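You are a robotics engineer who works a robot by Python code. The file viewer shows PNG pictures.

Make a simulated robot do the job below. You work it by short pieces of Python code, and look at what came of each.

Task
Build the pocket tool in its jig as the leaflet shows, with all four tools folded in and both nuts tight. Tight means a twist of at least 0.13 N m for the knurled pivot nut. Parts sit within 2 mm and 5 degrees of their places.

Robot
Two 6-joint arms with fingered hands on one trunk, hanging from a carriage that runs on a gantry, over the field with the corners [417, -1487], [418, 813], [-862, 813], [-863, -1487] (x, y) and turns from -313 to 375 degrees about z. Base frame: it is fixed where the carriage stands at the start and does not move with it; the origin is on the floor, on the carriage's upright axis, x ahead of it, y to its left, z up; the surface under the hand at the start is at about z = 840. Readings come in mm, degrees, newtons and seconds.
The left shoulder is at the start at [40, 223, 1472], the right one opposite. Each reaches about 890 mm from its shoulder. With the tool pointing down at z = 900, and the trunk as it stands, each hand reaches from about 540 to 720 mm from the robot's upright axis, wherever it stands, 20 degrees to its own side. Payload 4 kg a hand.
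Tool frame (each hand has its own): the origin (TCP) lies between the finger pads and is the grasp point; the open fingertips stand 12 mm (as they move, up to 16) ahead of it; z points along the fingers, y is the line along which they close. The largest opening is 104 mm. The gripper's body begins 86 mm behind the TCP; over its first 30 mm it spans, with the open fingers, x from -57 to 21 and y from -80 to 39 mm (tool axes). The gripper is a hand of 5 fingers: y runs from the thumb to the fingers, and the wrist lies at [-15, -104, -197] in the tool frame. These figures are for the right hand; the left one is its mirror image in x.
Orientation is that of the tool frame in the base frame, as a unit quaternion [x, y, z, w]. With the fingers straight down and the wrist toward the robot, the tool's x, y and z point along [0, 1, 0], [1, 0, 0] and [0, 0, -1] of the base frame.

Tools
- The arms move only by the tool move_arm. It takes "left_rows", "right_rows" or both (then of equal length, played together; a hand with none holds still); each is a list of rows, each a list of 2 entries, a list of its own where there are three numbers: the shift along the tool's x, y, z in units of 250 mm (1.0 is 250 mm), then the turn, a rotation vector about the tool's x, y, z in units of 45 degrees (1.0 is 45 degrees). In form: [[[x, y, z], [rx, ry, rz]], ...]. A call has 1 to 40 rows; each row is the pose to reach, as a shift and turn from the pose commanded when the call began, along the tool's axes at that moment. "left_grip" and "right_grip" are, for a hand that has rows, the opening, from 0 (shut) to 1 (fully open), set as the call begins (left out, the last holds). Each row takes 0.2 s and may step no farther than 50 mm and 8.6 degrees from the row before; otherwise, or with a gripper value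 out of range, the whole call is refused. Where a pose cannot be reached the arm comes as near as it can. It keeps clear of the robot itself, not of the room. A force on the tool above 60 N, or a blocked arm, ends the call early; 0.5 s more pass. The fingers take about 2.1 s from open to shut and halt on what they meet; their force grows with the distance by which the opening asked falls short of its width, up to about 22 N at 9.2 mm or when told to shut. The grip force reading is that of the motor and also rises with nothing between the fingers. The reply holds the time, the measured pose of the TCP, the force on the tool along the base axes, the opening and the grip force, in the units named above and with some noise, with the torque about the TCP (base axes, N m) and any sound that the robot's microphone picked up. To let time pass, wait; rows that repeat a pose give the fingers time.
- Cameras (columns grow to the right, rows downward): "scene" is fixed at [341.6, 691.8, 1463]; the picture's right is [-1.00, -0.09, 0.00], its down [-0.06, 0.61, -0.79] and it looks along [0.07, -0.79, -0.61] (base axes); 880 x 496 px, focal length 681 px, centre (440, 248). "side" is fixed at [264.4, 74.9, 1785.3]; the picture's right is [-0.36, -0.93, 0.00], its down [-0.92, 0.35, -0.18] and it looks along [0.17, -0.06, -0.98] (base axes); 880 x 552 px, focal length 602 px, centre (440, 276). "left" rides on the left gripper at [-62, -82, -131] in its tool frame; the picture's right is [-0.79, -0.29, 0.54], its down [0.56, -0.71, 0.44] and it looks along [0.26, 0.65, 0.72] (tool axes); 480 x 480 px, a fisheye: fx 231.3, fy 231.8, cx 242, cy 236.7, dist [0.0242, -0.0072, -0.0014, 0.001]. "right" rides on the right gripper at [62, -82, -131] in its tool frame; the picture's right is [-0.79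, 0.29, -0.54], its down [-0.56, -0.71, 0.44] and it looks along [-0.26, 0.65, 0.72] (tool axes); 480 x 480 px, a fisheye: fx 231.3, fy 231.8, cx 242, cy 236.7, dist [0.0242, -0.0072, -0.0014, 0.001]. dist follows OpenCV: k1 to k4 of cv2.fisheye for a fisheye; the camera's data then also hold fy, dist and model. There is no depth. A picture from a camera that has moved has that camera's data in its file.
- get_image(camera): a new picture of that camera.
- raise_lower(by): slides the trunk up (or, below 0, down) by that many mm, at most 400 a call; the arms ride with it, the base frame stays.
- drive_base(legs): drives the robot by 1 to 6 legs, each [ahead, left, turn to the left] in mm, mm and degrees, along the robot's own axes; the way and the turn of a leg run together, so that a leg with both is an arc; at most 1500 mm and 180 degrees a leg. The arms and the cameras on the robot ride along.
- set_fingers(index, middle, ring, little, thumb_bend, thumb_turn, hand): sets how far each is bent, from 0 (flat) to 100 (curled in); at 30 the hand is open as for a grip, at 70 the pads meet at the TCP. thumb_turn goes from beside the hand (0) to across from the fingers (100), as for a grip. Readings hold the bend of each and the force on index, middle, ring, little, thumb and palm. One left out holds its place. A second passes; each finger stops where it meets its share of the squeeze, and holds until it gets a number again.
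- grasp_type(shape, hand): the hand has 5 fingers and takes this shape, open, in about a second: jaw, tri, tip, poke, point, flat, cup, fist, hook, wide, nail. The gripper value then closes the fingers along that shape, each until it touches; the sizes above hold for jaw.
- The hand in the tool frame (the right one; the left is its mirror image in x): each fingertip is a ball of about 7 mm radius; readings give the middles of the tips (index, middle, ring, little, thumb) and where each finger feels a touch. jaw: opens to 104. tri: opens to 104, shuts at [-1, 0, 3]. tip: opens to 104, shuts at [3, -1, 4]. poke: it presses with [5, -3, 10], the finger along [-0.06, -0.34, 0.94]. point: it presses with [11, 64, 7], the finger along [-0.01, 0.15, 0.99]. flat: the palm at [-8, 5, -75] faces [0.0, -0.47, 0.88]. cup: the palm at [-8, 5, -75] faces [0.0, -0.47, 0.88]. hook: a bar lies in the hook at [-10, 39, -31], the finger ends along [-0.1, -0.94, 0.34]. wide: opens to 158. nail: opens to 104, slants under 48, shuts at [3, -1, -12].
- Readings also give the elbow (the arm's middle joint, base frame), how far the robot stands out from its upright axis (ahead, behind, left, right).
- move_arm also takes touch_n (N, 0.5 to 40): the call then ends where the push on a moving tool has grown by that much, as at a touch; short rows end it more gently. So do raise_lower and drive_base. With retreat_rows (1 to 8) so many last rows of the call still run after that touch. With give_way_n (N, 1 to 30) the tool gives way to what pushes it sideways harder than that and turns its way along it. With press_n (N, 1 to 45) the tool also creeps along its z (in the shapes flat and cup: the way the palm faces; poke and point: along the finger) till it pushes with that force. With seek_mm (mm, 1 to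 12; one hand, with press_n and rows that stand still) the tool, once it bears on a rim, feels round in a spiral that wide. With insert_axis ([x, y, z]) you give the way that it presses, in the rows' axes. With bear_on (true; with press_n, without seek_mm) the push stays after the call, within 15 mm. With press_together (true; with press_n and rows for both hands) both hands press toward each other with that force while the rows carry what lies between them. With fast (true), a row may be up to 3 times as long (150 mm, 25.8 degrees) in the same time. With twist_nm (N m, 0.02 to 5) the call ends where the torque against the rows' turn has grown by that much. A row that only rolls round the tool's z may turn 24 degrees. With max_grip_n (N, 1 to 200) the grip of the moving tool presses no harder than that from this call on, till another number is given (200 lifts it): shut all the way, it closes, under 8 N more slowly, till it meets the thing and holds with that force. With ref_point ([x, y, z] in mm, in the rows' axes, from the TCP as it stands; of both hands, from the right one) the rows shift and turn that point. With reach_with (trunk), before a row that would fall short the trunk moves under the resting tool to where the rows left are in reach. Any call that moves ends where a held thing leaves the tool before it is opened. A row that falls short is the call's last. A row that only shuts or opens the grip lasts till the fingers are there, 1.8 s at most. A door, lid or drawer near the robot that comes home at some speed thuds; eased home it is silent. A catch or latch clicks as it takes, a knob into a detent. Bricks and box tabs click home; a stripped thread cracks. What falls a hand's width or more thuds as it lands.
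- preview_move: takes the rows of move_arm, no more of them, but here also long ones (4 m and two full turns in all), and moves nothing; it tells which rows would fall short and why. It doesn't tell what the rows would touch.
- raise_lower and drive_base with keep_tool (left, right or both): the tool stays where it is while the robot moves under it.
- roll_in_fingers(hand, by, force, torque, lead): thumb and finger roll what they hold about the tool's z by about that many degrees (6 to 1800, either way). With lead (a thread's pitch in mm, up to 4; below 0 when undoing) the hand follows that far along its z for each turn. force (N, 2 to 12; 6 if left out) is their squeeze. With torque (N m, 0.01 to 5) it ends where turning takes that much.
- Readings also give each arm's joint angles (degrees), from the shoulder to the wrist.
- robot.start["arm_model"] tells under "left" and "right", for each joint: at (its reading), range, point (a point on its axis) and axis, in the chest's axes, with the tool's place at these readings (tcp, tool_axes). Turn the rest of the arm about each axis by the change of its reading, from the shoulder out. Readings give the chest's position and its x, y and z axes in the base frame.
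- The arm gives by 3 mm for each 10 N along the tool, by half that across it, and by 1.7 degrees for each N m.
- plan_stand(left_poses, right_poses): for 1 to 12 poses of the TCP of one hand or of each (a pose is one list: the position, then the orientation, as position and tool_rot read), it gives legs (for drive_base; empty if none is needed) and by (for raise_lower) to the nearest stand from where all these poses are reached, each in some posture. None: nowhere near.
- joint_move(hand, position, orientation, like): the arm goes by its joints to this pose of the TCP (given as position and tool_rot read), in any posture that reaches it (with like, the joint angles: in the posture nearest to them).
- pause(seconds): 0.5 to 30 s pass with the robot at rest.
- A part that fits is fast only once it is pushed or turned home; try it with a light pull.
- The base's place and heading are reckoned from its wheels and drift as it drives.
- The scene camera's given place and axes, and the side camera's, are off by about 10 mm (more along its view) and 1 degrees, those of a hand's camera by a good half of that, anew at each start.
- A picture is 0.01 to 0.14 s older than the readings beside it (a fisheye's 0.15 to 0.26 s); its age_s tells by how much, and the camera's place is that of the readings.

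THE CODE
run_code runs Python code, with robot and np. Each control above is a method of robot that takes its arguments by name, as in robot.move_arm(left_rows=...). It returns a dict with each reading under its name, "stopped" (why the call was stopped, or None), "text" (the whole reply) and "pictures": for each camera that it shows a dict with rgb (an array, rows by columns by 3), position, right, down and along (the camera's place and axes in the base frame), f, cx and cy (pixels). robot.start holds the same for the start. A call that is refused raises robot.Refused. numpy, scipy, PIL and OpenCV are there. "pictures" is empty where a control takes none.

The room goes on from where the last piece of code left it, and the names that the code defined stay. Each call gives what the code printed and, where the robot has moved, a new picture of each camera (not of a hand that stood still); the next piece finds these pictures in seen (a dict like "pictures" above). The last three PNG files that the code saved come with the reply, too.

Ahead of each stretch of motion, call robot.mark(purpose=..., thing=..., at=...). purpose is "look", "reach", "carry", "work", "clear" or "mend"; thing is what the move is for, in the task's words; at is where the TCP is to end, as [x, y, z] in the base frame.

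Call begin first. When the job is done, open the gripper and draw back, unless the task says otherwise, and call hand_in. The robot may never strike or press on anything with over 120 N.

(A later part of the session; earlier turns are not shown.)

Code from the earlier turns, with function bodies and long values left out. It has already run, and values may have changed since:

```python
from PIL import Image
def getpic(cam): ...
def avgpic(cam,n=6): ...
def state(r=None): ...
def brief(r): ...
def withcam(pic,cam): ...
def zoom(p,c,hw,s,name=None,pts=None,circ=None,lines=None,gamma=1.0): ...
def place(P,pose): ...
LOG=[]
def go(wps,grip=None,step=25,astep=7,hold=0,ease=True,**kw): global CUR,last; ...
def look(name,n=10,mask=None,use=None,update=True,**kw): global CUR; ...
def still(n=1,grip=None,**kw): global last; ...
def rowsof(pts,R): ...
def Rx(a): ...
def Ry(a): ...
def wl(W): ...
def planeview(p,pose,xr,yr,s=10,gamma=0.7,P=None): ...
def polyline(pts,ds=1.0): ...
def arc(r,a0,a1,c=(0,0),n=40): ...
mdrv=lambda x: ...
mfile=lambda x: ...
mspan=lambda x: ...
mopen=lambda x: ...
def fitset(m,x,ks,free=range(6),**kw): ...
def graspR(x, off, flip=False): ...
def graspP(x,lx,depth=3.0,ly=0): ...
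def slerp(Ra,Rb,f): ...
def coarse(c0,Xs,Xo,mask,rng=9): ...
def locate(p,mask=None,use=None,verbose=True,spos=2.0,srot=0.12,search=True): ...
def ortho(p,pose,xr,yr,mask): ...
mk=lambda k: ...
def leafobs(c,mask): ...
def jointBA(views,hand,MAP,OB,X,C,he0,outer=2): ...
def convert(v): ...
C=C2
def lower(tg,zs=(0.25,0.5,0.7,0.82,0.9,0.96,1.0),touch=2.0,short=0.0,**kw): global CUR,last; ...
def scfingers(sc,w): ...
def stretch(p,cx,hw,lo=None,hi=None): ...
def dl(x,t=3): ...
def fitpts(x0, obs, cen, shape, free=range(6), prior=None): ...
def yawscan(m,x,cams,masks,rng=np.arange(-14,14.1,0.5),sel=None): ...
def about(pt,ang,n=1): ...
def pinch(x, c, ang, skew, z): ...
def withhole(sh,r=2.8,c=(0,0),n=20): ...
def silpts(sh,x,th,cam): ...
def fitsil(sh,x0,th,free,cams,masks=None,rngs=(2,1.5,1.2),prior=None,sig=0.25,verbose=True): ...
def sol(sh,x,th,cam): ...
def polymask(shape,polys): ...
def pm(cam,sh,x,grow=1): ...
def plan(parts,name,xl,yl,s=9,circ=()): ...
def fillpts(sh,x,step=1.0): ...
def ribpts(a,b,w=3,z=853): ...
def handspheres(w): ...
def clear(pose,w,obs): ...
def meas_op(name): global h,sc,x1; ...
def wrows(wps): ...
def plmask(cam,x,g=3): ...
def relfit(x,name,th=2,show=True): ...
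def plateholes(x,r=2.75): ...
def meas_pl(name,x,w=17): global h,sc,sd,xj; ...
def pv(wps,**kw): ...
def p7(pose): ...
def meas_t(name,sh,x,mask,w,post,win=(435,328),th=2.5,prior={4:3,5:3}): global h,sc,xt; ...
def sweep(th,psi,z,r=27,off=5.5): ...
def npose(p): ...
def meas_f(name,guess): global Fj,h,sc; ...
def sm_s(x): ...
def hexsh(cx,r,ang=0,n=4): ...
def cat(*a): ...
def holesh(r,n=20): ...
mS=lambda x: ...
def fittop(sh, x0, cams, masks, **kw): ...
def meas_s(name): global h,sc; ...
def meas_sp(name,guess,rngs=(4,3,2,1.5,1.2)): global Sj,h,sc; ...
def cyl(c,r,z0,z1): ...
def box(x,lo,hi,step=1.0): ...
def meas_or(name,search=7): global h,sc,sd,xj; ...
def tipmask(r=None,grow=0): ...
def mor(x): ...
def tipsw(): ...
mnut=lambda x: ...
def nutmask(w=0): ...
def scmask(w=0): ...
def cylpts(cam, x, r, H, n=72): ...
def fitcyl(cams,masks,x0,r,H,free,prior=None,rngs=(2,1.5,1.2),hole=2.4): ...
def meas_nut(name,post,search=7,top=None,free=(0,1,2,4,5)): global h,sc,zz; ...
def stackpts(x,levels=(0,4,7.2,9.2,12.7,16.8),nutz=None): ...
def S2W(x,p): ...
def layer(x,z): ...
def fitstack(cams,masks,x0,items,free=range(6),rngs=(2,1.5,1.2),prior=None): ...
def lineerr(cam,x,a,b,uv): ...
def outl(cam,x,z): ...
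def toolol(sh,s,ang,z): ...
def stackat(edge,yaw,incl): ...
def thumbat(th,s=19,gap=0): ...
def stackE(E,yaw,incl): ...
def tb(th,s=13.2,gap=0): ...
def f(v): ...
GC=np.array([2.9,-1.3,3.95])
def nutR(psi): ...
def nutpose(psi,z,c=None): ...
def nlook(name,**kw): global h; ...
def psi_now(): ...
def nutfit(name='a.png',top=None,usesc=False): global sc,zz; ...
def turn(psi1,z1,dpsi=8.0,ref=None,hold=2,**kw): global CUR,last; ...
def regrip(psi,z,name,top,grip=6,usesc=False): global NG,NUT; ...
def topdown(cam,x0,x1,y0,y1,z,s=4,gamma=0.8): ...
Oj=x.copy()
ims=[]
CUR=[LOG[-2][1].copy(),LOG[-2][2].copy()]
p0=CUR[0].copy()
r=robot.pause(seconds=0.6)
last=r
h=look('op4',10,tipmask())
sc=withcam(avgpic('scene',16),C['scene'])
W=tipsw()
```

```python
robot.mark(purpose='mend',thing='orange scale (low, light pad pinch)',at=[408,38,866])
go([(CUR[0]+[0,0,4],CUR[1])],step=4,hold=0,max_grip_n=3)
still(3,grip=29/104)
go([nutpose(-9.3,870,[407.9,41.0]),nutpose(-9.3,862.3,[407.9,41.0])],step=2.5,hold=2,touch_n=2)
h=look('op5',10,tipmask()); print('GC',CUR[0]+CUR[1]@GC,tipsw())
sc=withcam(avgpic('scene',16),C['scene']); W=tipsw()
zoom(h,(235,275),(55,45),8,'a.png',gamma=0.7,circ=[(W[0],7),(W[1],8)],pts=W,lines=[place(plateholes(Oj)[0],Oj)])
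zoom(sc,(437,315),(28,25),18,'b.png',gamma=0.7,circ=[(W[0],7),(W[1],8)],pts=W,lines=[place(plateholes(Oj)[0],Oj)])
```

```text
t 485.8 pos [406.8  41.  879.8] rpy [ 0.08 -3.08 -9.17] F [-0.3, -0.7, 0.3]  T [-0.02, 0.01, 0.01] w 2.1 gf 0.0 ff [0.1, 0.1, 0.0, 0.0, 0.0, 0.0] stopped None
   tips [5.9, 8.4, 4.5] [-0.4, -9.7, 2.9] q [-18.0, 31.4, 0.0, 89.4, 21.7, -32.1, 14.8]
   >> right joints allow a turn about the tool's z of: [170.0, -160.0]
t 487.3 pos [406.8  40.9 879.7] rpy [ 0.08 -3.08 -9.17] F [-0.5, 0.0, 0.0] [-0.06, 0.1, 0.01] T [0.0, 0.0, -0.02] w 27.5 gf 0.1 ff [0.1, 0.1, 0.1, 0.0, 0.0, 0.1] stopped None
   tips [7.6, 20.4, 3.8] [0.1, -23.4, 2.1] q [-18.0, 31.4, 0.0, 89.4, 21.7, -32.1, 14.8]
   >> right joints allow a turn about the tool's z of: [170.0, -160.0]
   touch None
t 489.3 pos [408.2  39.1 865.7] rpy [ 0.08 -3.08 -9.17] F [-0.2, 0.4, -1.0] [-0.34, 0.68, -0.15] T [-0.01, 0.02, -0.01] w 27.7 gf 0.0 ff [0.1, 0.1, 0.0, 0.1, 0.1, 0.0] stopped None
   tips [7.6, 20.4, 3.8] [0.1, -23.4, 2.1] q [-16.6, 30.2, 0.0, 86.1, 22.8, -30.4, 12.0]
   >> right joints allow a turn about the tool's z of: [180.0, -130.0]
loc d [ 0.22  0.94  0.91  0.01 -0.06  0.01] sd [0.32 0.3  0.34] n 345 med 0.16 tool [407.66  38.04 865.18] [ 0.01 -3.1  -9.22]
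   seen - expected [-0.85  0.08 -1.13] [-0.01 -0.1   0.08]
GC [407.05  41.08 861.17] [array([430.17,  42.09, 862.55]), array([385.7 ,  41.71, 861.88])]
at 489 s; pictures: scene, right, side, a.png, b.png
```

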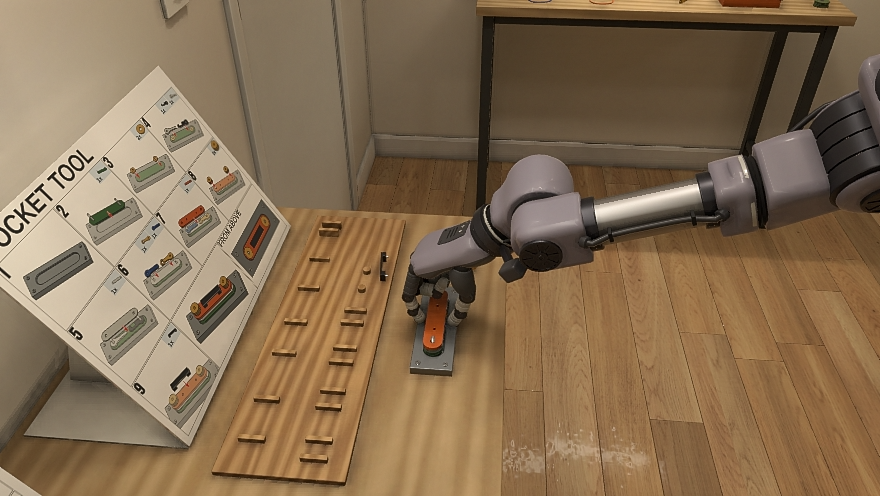

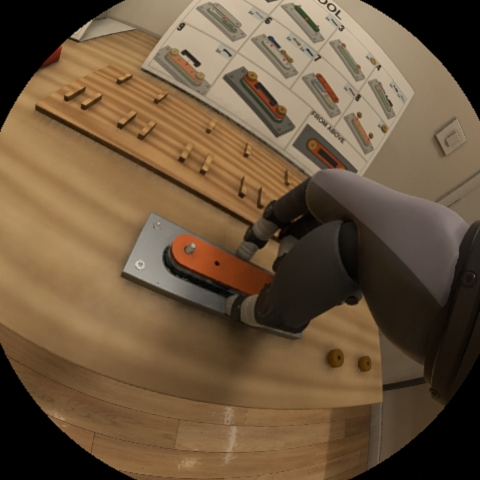

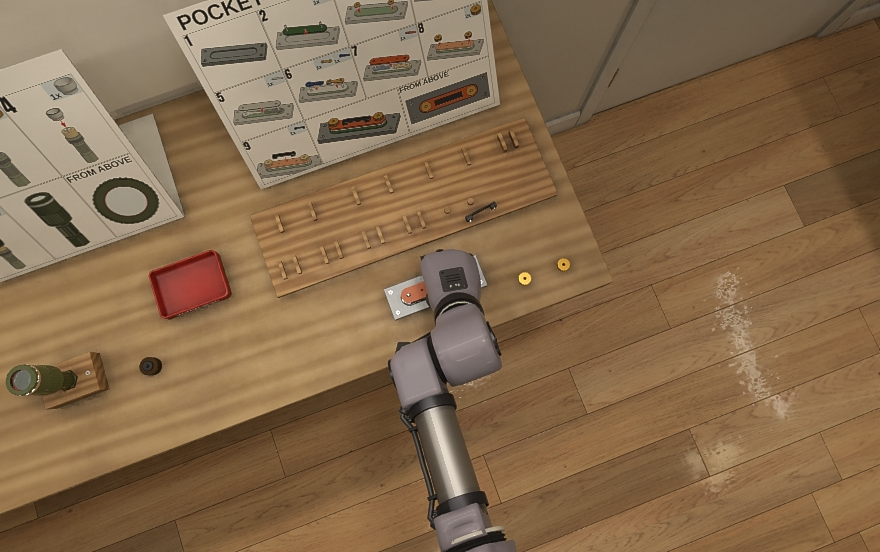

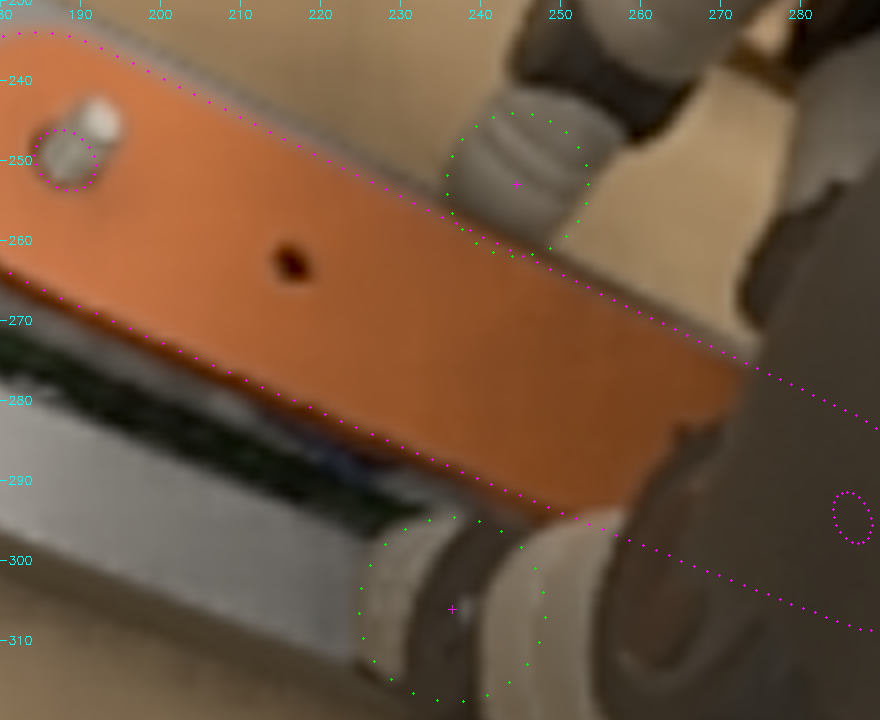

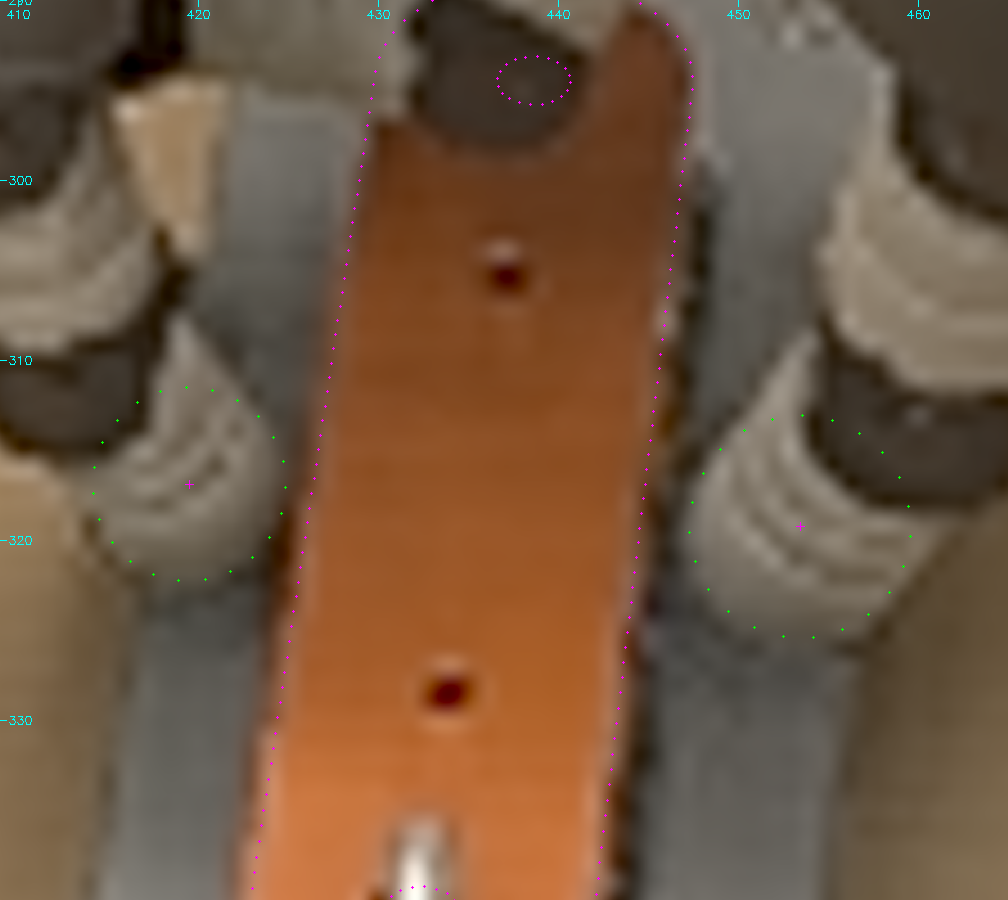

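```python
def chk(name,zs=True):
    global h,sc,W
    t0=last['time']
    h=look(name,8,tipmask()); print('GC',CUR[0]+CUR[1]@GC,tipsw())
    sc=withcam(avgpic('scene',12),C['scene']); W=tipsw()
    zoom(h,(225,275),(65,45),8,'a.png',gamma=0.7,circ=[(W[0],7),(W[1],8)],pts=W,lines=[place(plateholes(Oj)[0],Oj)])
    zoom(sc,(437,322),(28,36),14,'b.png',gamma=0.7,circ=[(W[0],7),(W[1],8)],pts=W,lines=[place(plateholes(Oj)[0],Oj)])
still(4,grip=21.5/104,max_grip_n=3)
chk('op6')
```

```text
t 491.0 pos [407.5  38.8 867.4] rpy [ 0.08 -3.08 -9.01] F [-0.2, 0.2, 1.8] [-0.2, 0.4, 2.76] T [-0.05, 0.08, 0.03] w 24.9 gf 3.0 ff [0.1, 0.1, 0.1, 0.0, 0.0, 0.1] stopped None
   tips [7.1, 16.4, 2.4] [-0.6, -16.9, 2.4] q [-16.7, 30.4, 0.0, 86.3, 22.9, -30.5, 12.1]
   >> right joints allow a turn about the tool's z of: [180.0, -130.0]
   touch None
loc d [ 0.75 -1.47 -0.11  0.   -0.09  0.01] sd [0.33 0.3  0.33] n 350 med 0.16 tool [407.84  38.02 866.44] [ 0.11 -2.94 -9.15]
   seen - expected [ 0.18 -0.02  1.26] [0.12 0.14 0.07]
GC [407.22  41.06 862.44] [array([426.25,  42.25, 864.96]), array([392.19,  39.94, 863.23])]
at 494 s; pictures: scene, right, side, a.png, b.png
```

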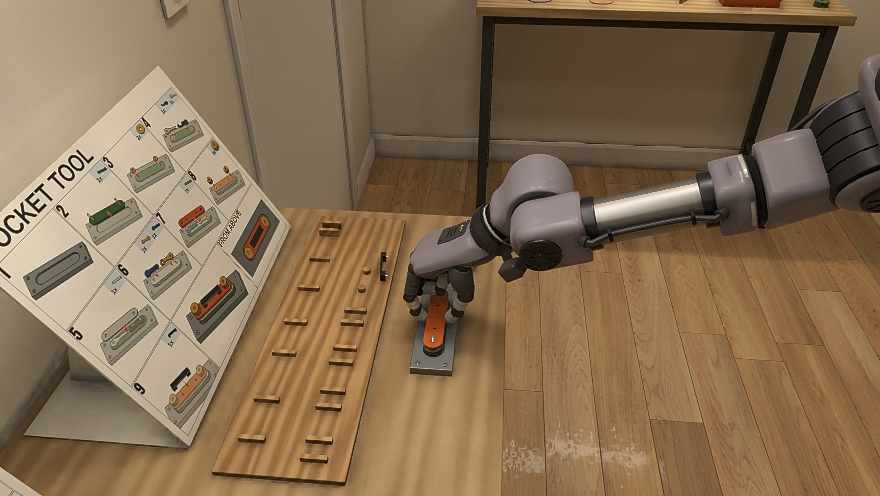

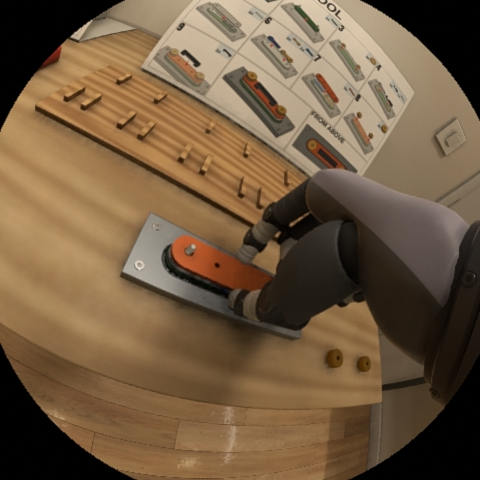

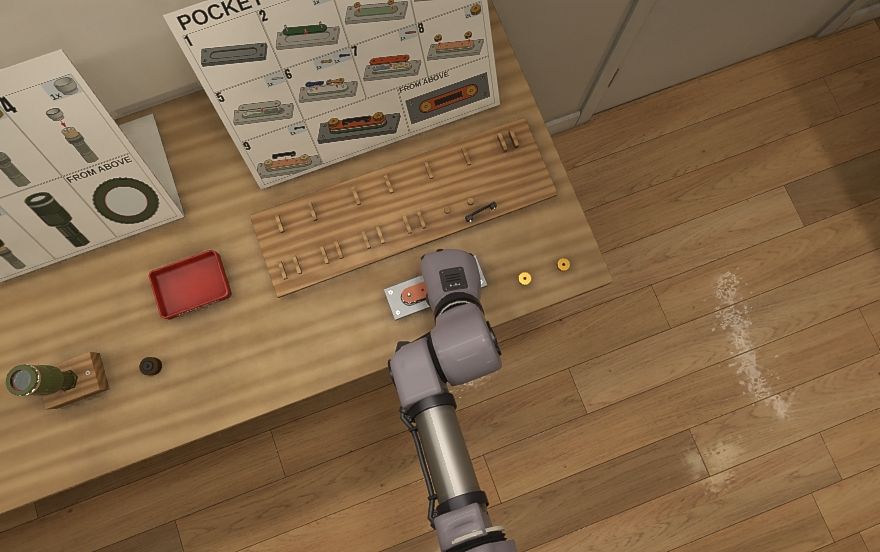

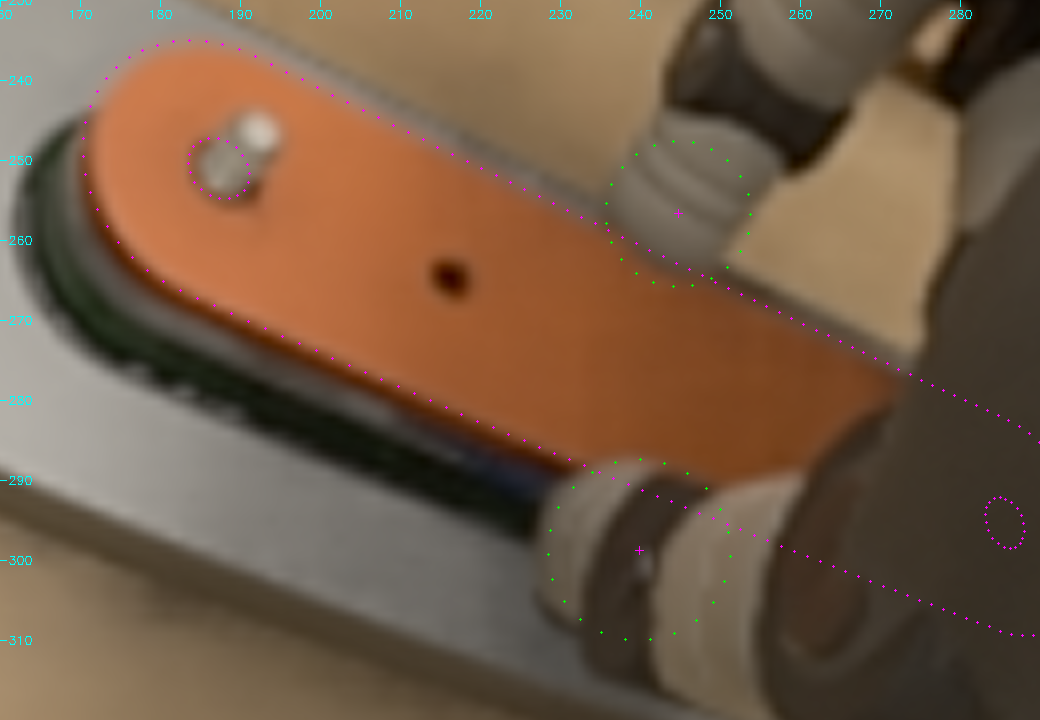

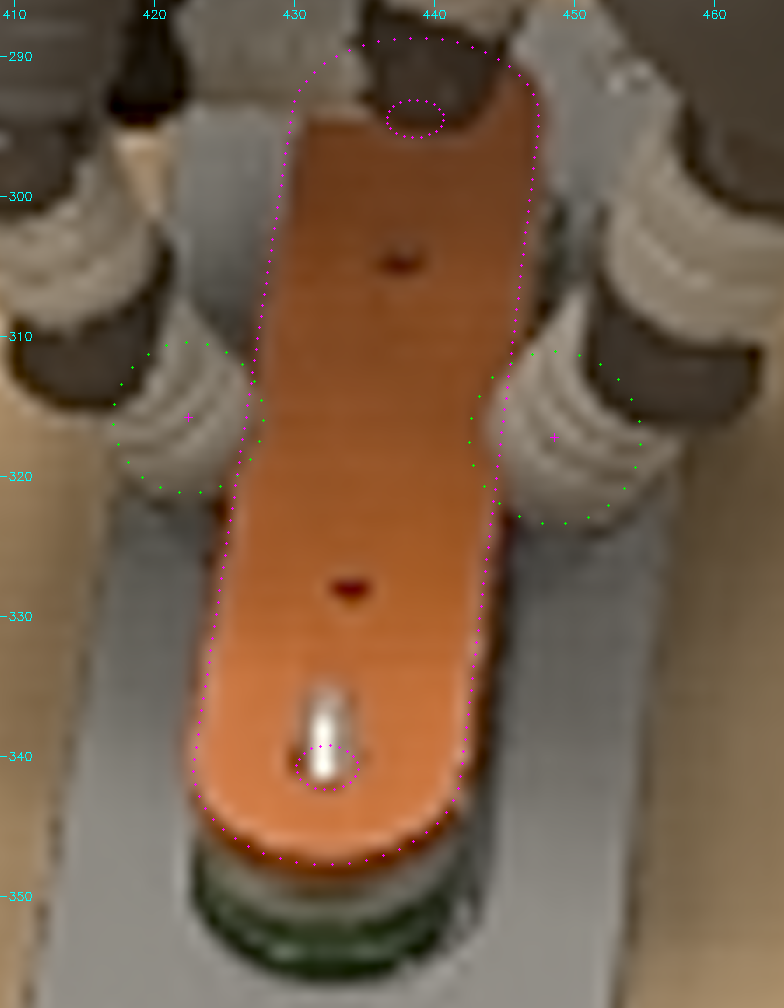

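```python
CUR=[LOG[-2][1].copy(),LOG[-2][2].copy()]; print(LOG[-2][0],CUR[0])
p0=CUR[0].copy()
last=robot.move_arm(right_rows=rowsof([p0+[0,0,z] for z in (1.5,3,4,5,5,5)],CUR[1])); brief(last); print(last.get('right_touch'))
CUR[0]=p0+[0,0,5]
chk('op7')
```

```text
op5 [407.66  38.04 865.18]
t 498.3 pos [408.2  37.7 872.7] rpy [-0.   -3.01 -9.17] F [-0.1, 0.1, 2.4] [-1.76, 0.37, 7.07] T [-0.02, 0.15, -0.01] w 22.0 gf 2.1 ff [0.0, 0.1, 0.1, 0.0, 0.2, 0.1] stopped None
   tips [7.3, 13.8, 3.2] [-0.2, -15.4, 2.4] q [-17.2, 31.0, 0.0, 87.6, 22.6, -31.3, 13.2]
   >> right joints allow a turn about the tool's z of: [180.0, -150.0]
None
loc d [ 1.33  0.3  -0.04 -0.01 -0.07  0.12] sd [0.33 0.3  0.32] n 367 med 0.16 tool [408.22  37.61 872.4 ] [-0.   -2.92 -9.22]
   seen - expected [ 0.57 -0.43  2.22] [0.01 0.18 0.  ]
GC [407.6   40.65 868.39] [array([424.14,  42.42, 869.96]), array([394.11,  39.69, 869.27])]
at 501 s; pictures: scene, right, side, a.png, b.png
```

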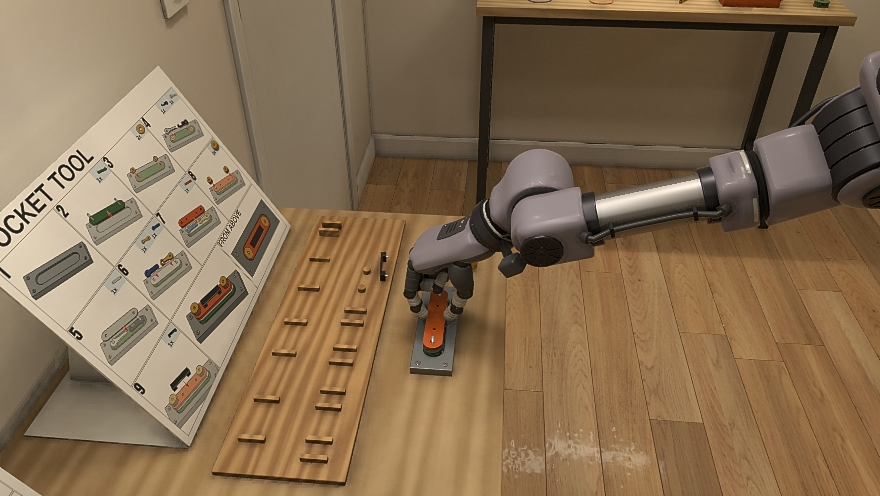

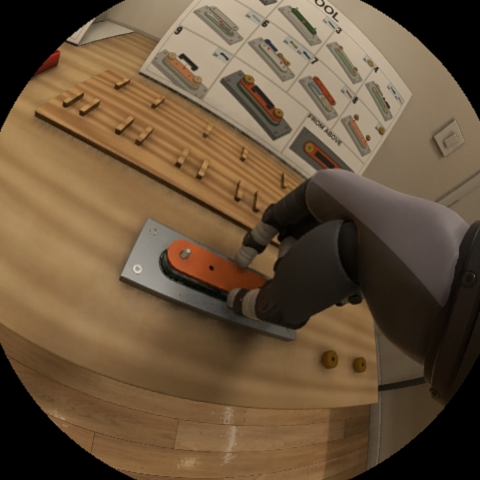

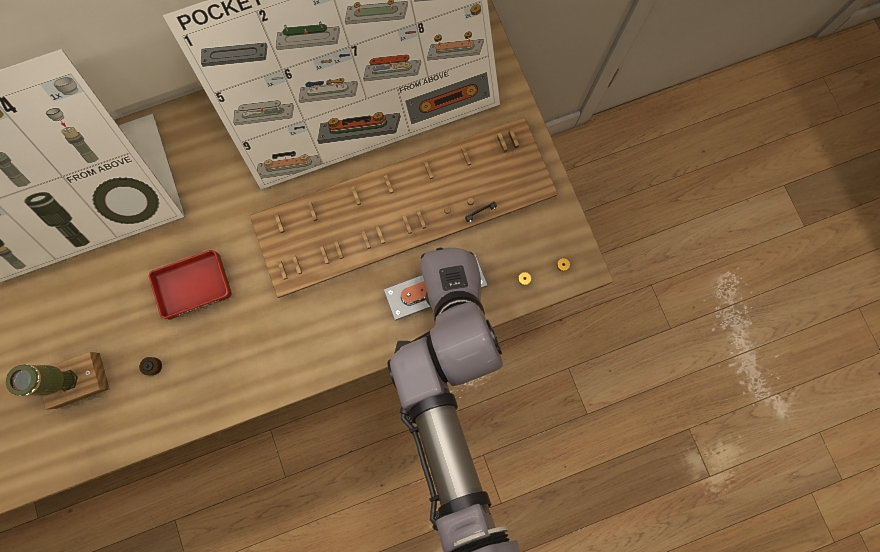

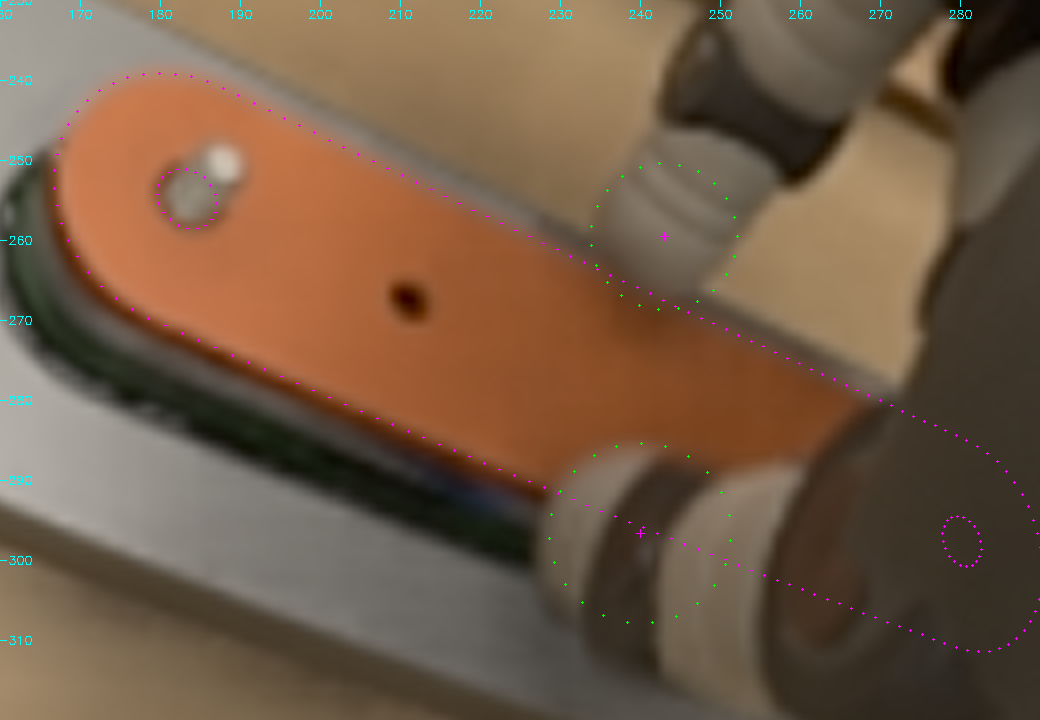

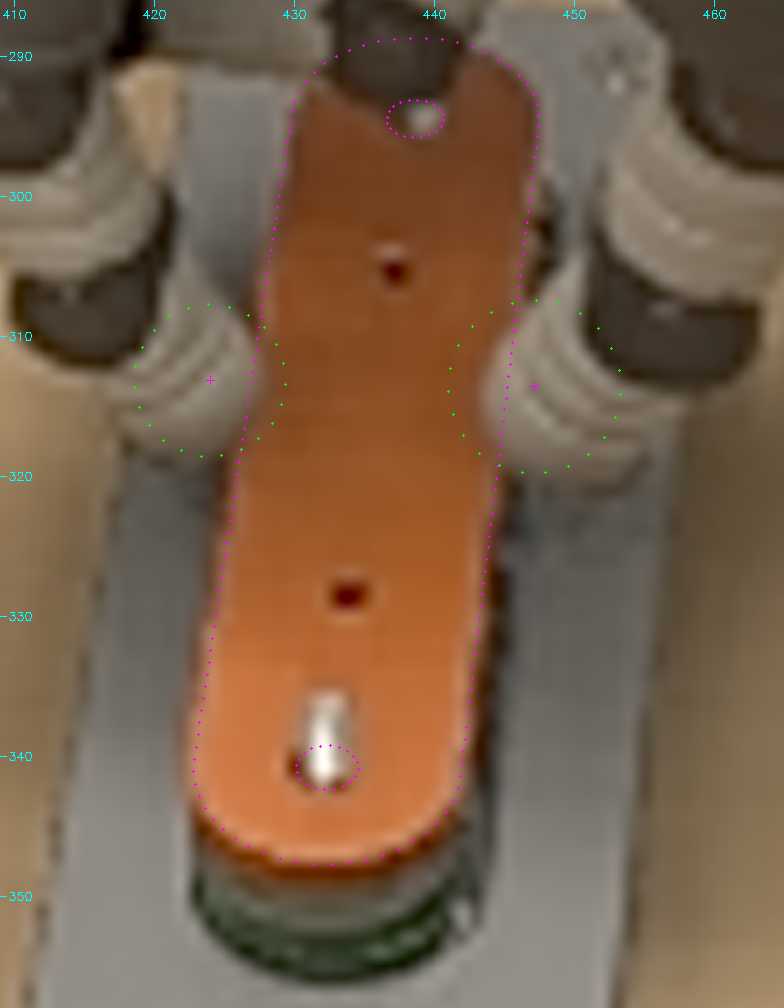

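```python
robot.mark(purpose='mend',thing='orange scale (wedge the tips under its edges)',at=[408,38,863])
still(3,grip=29/104)
h=look('op8',6,tipmask())
tz=nutpose(-9.3,858.0,[407.6,41.0])
go([nutpose(-9.3,862,[407.6,41.0]),tz],step=1.5,hold=0,touch_n=1.5)
r=robot.pause(seconds=0.6); brief(r); last=r; print(r.get('right_touch'))
chk('op9')
```

```text
t 502.6 pos [408.9  39.1 870.7] rpy [ 0.24 -3.07 -9.09] F [0.3, -0.4, -0.1] [-0.06, 0.04, 1.63] T [0.01, 0.03, 0.0] w 30.2 gf 0.0 ff [0.1, 0.0, 0.0, 0.0, 0.0, 0.0] stopped None
   tips [7.1, 20.2, 4.1] [-0.7, -22.6, 3.9] q [-17.0, 30.7, 0.0, 87.2, 22.6, -31.0, 13.0]
   >> right joints allow a turn about the tool's z of: [180.0, -150.0]
   touch None
loc d [ 1.79  1.02  0.81  0.05 -0.06 -0.05] sd [0.33 0.31 0.34] n 347 med 0.16 tool [407.94  38.13 870.27] [ 0.02 -2.97 -9.23]
   seen - expected [-0.28  0.52 -2.13] [ 0.02 -0.05 -0.02]
t 504.5 pos [406.6  38.5 865.2] rpy [ 0.07 -2.92 -9.17] F [0.7, 0.1, 0.9]  T [0.01, -0.01, 0.01] w 30.2 gf 0.1 ff [0.1, 0.1, 0.0, 0.0, 0.1, 0.1] stopped stopped in row 7 (right hand): the force on the tool changed by as much as was asked; the commanded pose now lies on the row's line, as far along as the tool got
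   tips [7.1, 20.2, 4.1] [-0.4, -22.6, 3.6] q [-16.5, 30.2, 0.0, 85.9, 22.9, -30.3, 11.8]
   >> right joints allow a turn about the tool's z of: [180.0, -130.0]
   >> stopped in row 7 (right hand): the force on the tool changed by as much as was asked; the commanded pose now lies on the row's line, as far along as the tool got
t 505.1 pos [406.6  38.6 865.2] rpy [ 0.08 -3.08 -9.17] F [-0.3, 0.3, 0.4] [0.05, 0.22, 0.0] T [0.03, 0.0, -0.01] w 30.2 gf 0.1 ff [0.0, 0.1, 0.0, 0.1, 0.2, 0.0] stopped None
   tips [7.1, 20.2, 4.1] [-0.4, -22.6, 3.6] q [-16.5, 30.1, 0.0, 85.9, 22.9, -30.3, 11.9]
None
loc d [-0.7  -0.48  0.17  0.02 -0.07 -0.02] sd [0.33 0.3  0.35] n 344 med 0.17 tool [407.6   37.83 864.54] [ 0.02 -2.98 -9.17]
   seen - expected [-0.61 -0.13  2.53] [0.02 0.01 0.13]
GC [406.98  40.87 860.53] [array([429.84,  41.43, 861.56]), array([386.42,  40.85, 859.83])]
at 505 s; pictures: scene, right, side, a.png, b.png
```

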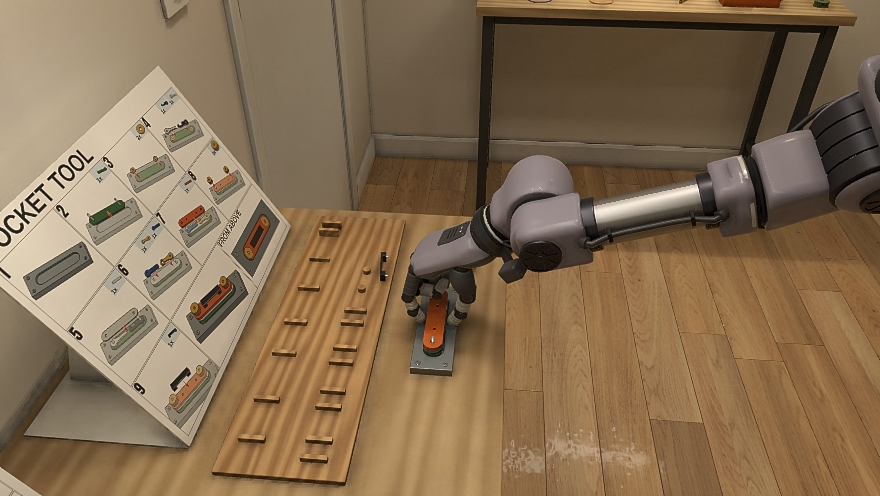

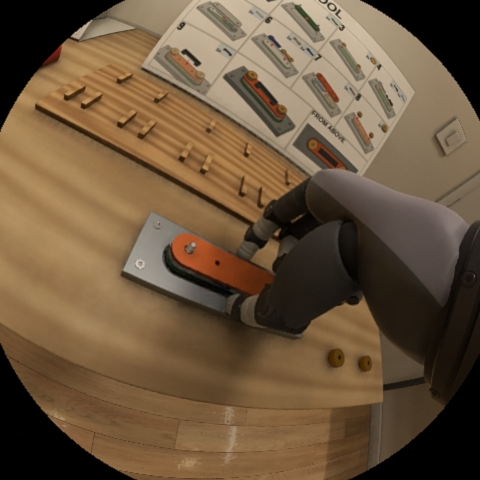

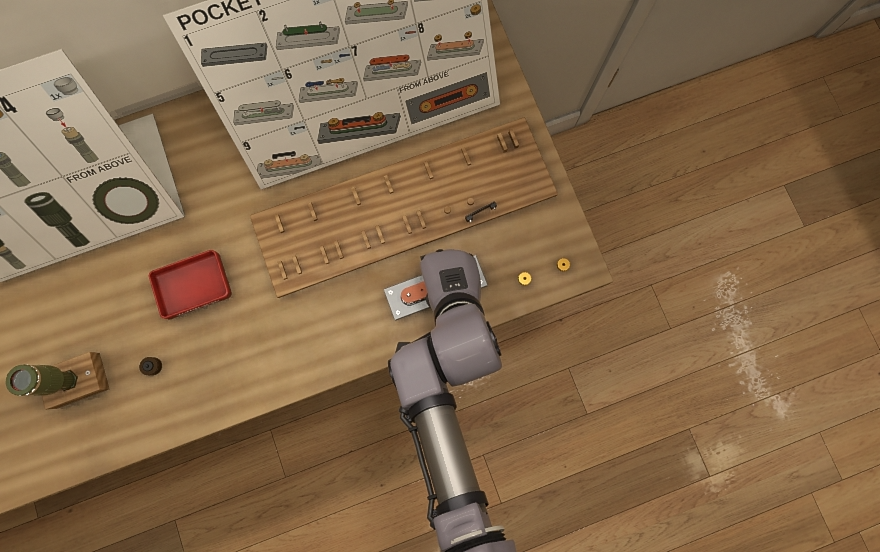

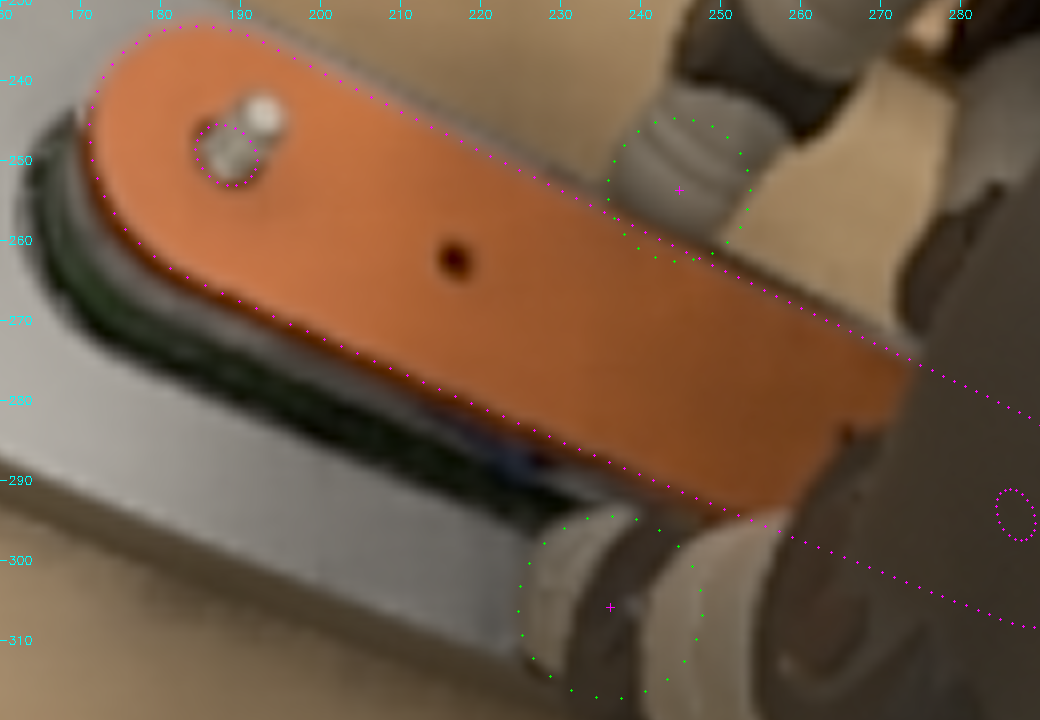

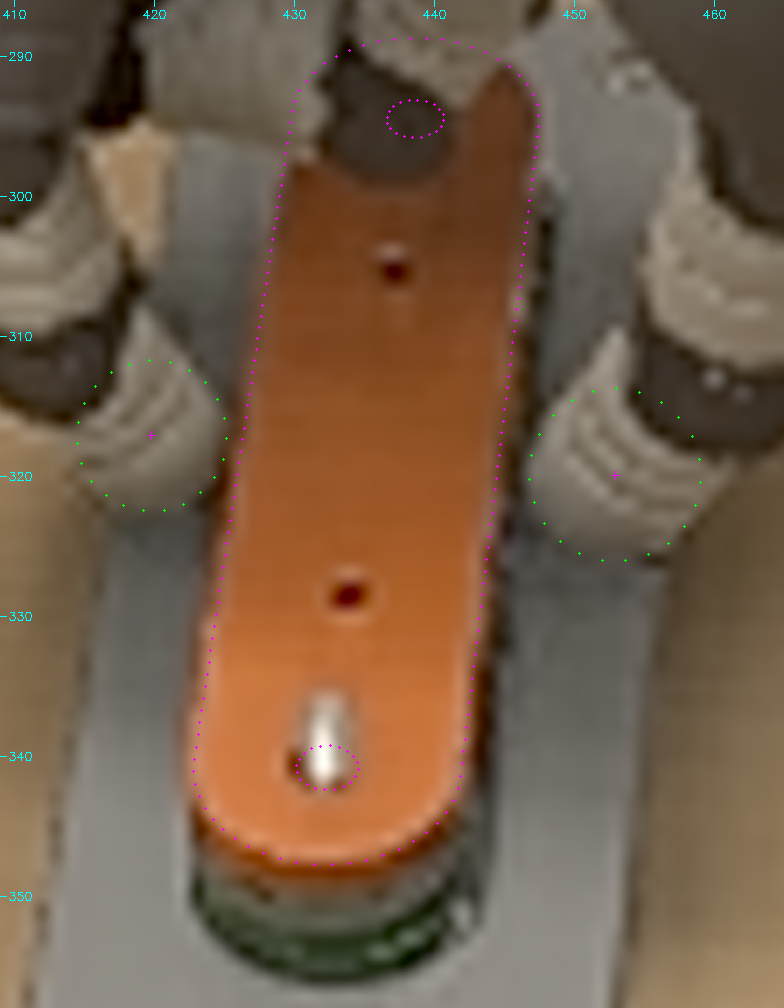

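```python
th=CUR[0]+CUR[1]@np.array(last['right_fingertips'][4])
Rn=Ry(4.0)@CUR[1]; pn=th+Ry(4.0)@(CUR[0]-th)
go([(pn+[0,0,0.3],Rn),(pn-[0,0,1.2],Rn)],step=1.0,astep=2,hold=2)
r=robot.pause(seconds=0.6); brief(r); last=r; print(r.get('right_touch'))
CMD=[CUR[0].copy(),CUR[1].copy()]
chk('op10')
```

```text
t 506.6 pos [408.5  38.6 863.2] rpy [-0.46  0.69 -9.25] F [0.6, 0.0, 1.6] [0.12, 0.5, 2.75] T [0.05, -0.06, -0.01] w 28.0 gf 0.1 ff [2.9, 0.1, 0.1, 0.0, 0.0, 0.0] stopped None
   tips [7.1, 20.2, 4.1] [-0.4, -22.6, 3.6] q [-14.4, 30.0, 0.0, 85.7, 23.6, -35.9, 10.5]
   >> right joints allow a turn about the tool's z of: [170.0, -100.0]
t 507.2 pos [408.3  38.5 862.9] rpy [-0.3   0.71 -9.17] F [-0.4, 0.6, 2.4] [-0.15, 0.59, 2.63] T [0.04, -0.07, 0.01] w 29.6 gf 0.2 ff [2.6, 0.1, 0.0, 0.0, 0.1, 0.0] stopped None
   tips [7.1, 20.2, 4.1] [-0.4, -22.6, 3.6] q [-14.4, 30.0, 0.0, 85.7, 23.7, -35.9, 10.5]
[[11.4, 21.1, 13.0], None, None, None, None]
loc d [ 0.19 -0.02  0.35  0.02 -0.07  0.02] sd [0.31 0.28 0.3 ] n 353 med 0.14 tool [408.65  38.01 863.61] [-0.61  0.72 -9.2 ]
   seen - expected [0.77 0.18 1.83] [-0.03 -0.25 -0.04]
GC [407.77  41.05 859.65] [array([430.65,  41.6 , 859.18]), array([387.21,  41.04, 860.29])]
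at 507 s; pictures: scene, right, side, a.png, b.png
```

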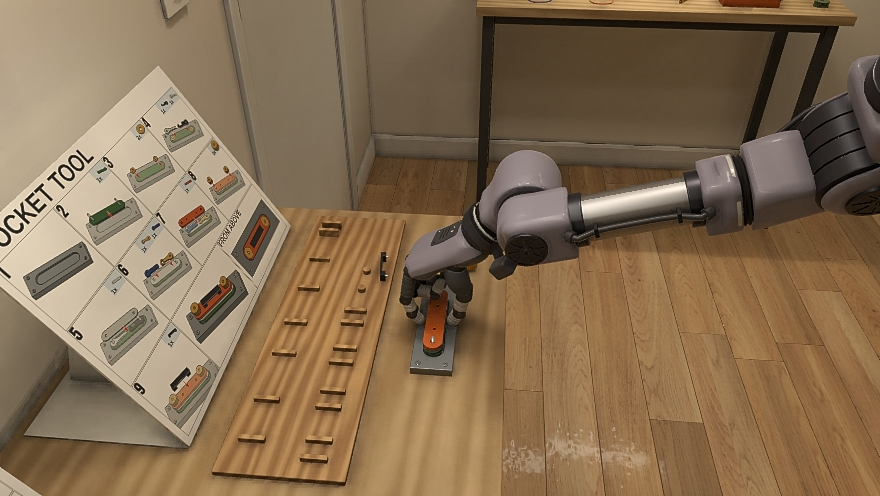

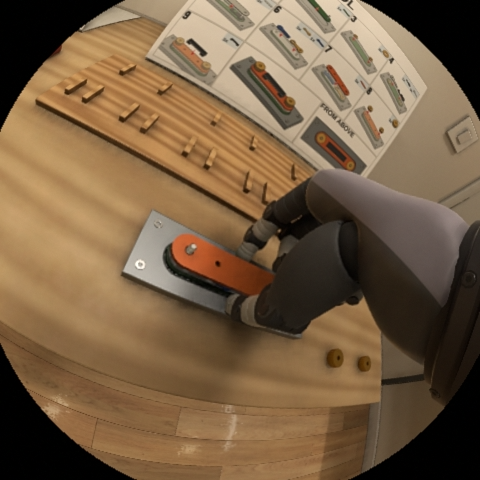

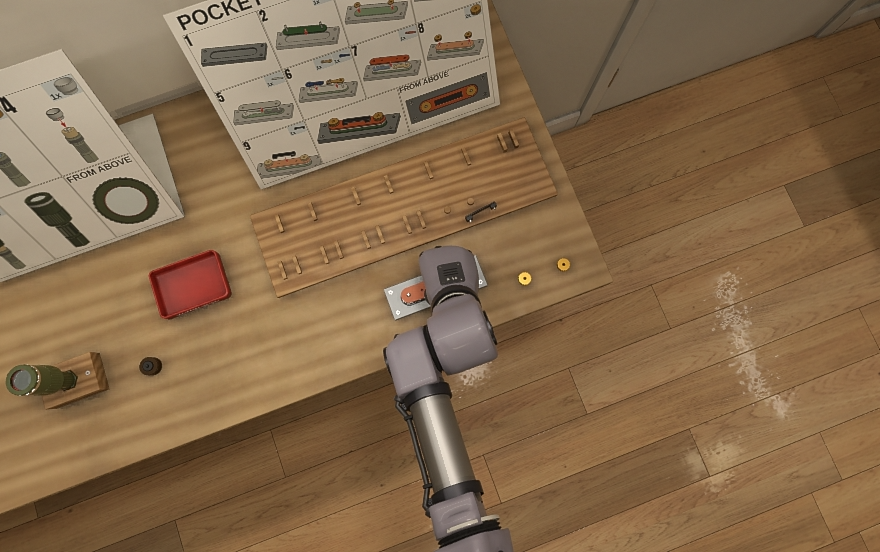

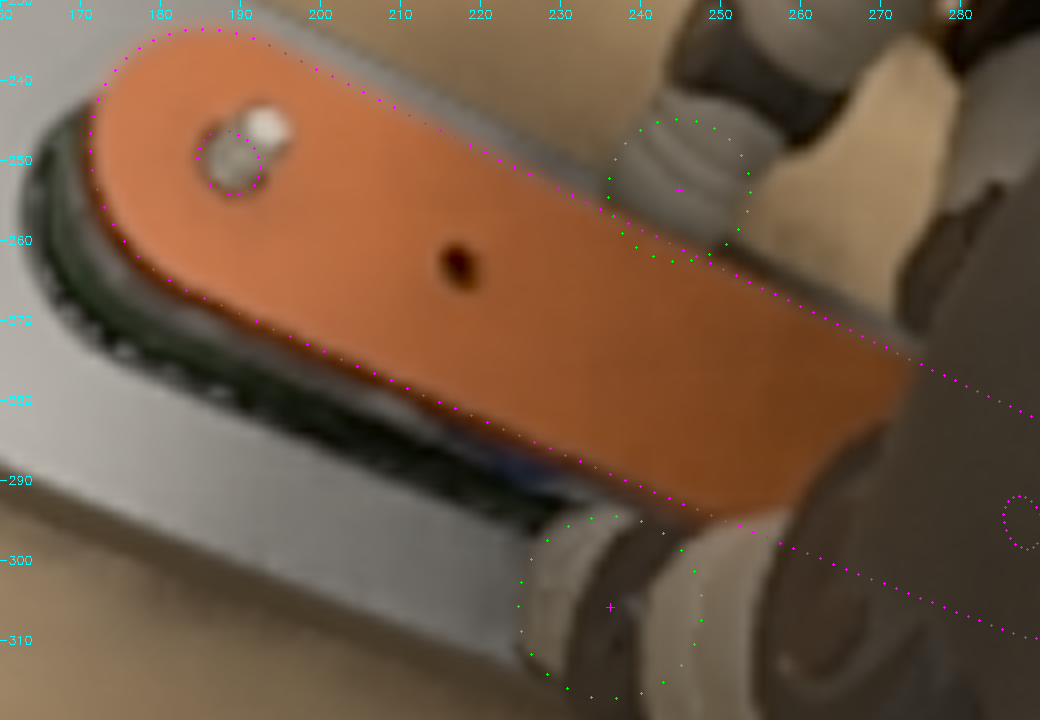

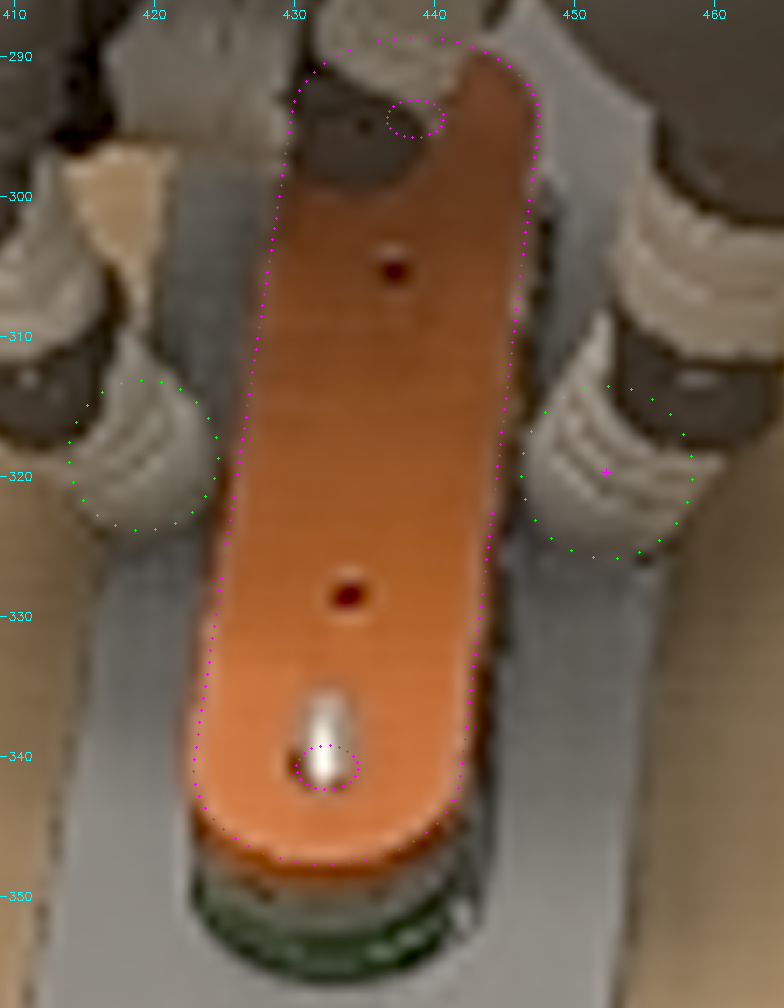

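```python
last=robot.move_arm(right_rows=rowsof([CUR[0]+[0,0,0.6]]*4,CUR[1]),right_grip=20/104,max_grip_n=4); brief(last); print(last.get('right_touch'))
chk('op11')
```

```text
t 508.6 pos [408.7  37.1 865.8] rpy [-0.46  0.69 -9.17] F [-3.1, 2.6, 14.9] [-0.42, 0.58, 6.81] T [0.17, -0.12, 0.05] w 23.9 gf 4.4 ff [0.3, 0.0, 0.0, 0.0, 0.3, 0.0] stopped None
   tips [7.3, 16.8, 3.7] [-0.7, -18.2, 2.3] q [-14.5, 30.2, 0.0, 86.0, 23.6, -36.2, 10.7]
   >> right joints allow a turn about the tool's z of: [170.0, -100.0]
None
loc d [-0.7   0.34 -0.24 -0.   -0.08  0.08] sd [0.33 0.29 0.29] n 363 med 0.19 tool [408.98  37.29 864.37] [-0.61  0.75 -9.13]
   seen - expected [ 0.33 -0.72  0.75] [-0.    0.04  0.07]
GC [408.1   40.33 860.4 ] [array([427.66,  41.64, 860.36]), array([391.86,  39.31, 862.3 ])]
at 509 s; pictures: scene, right, side, a.png, b.png
```

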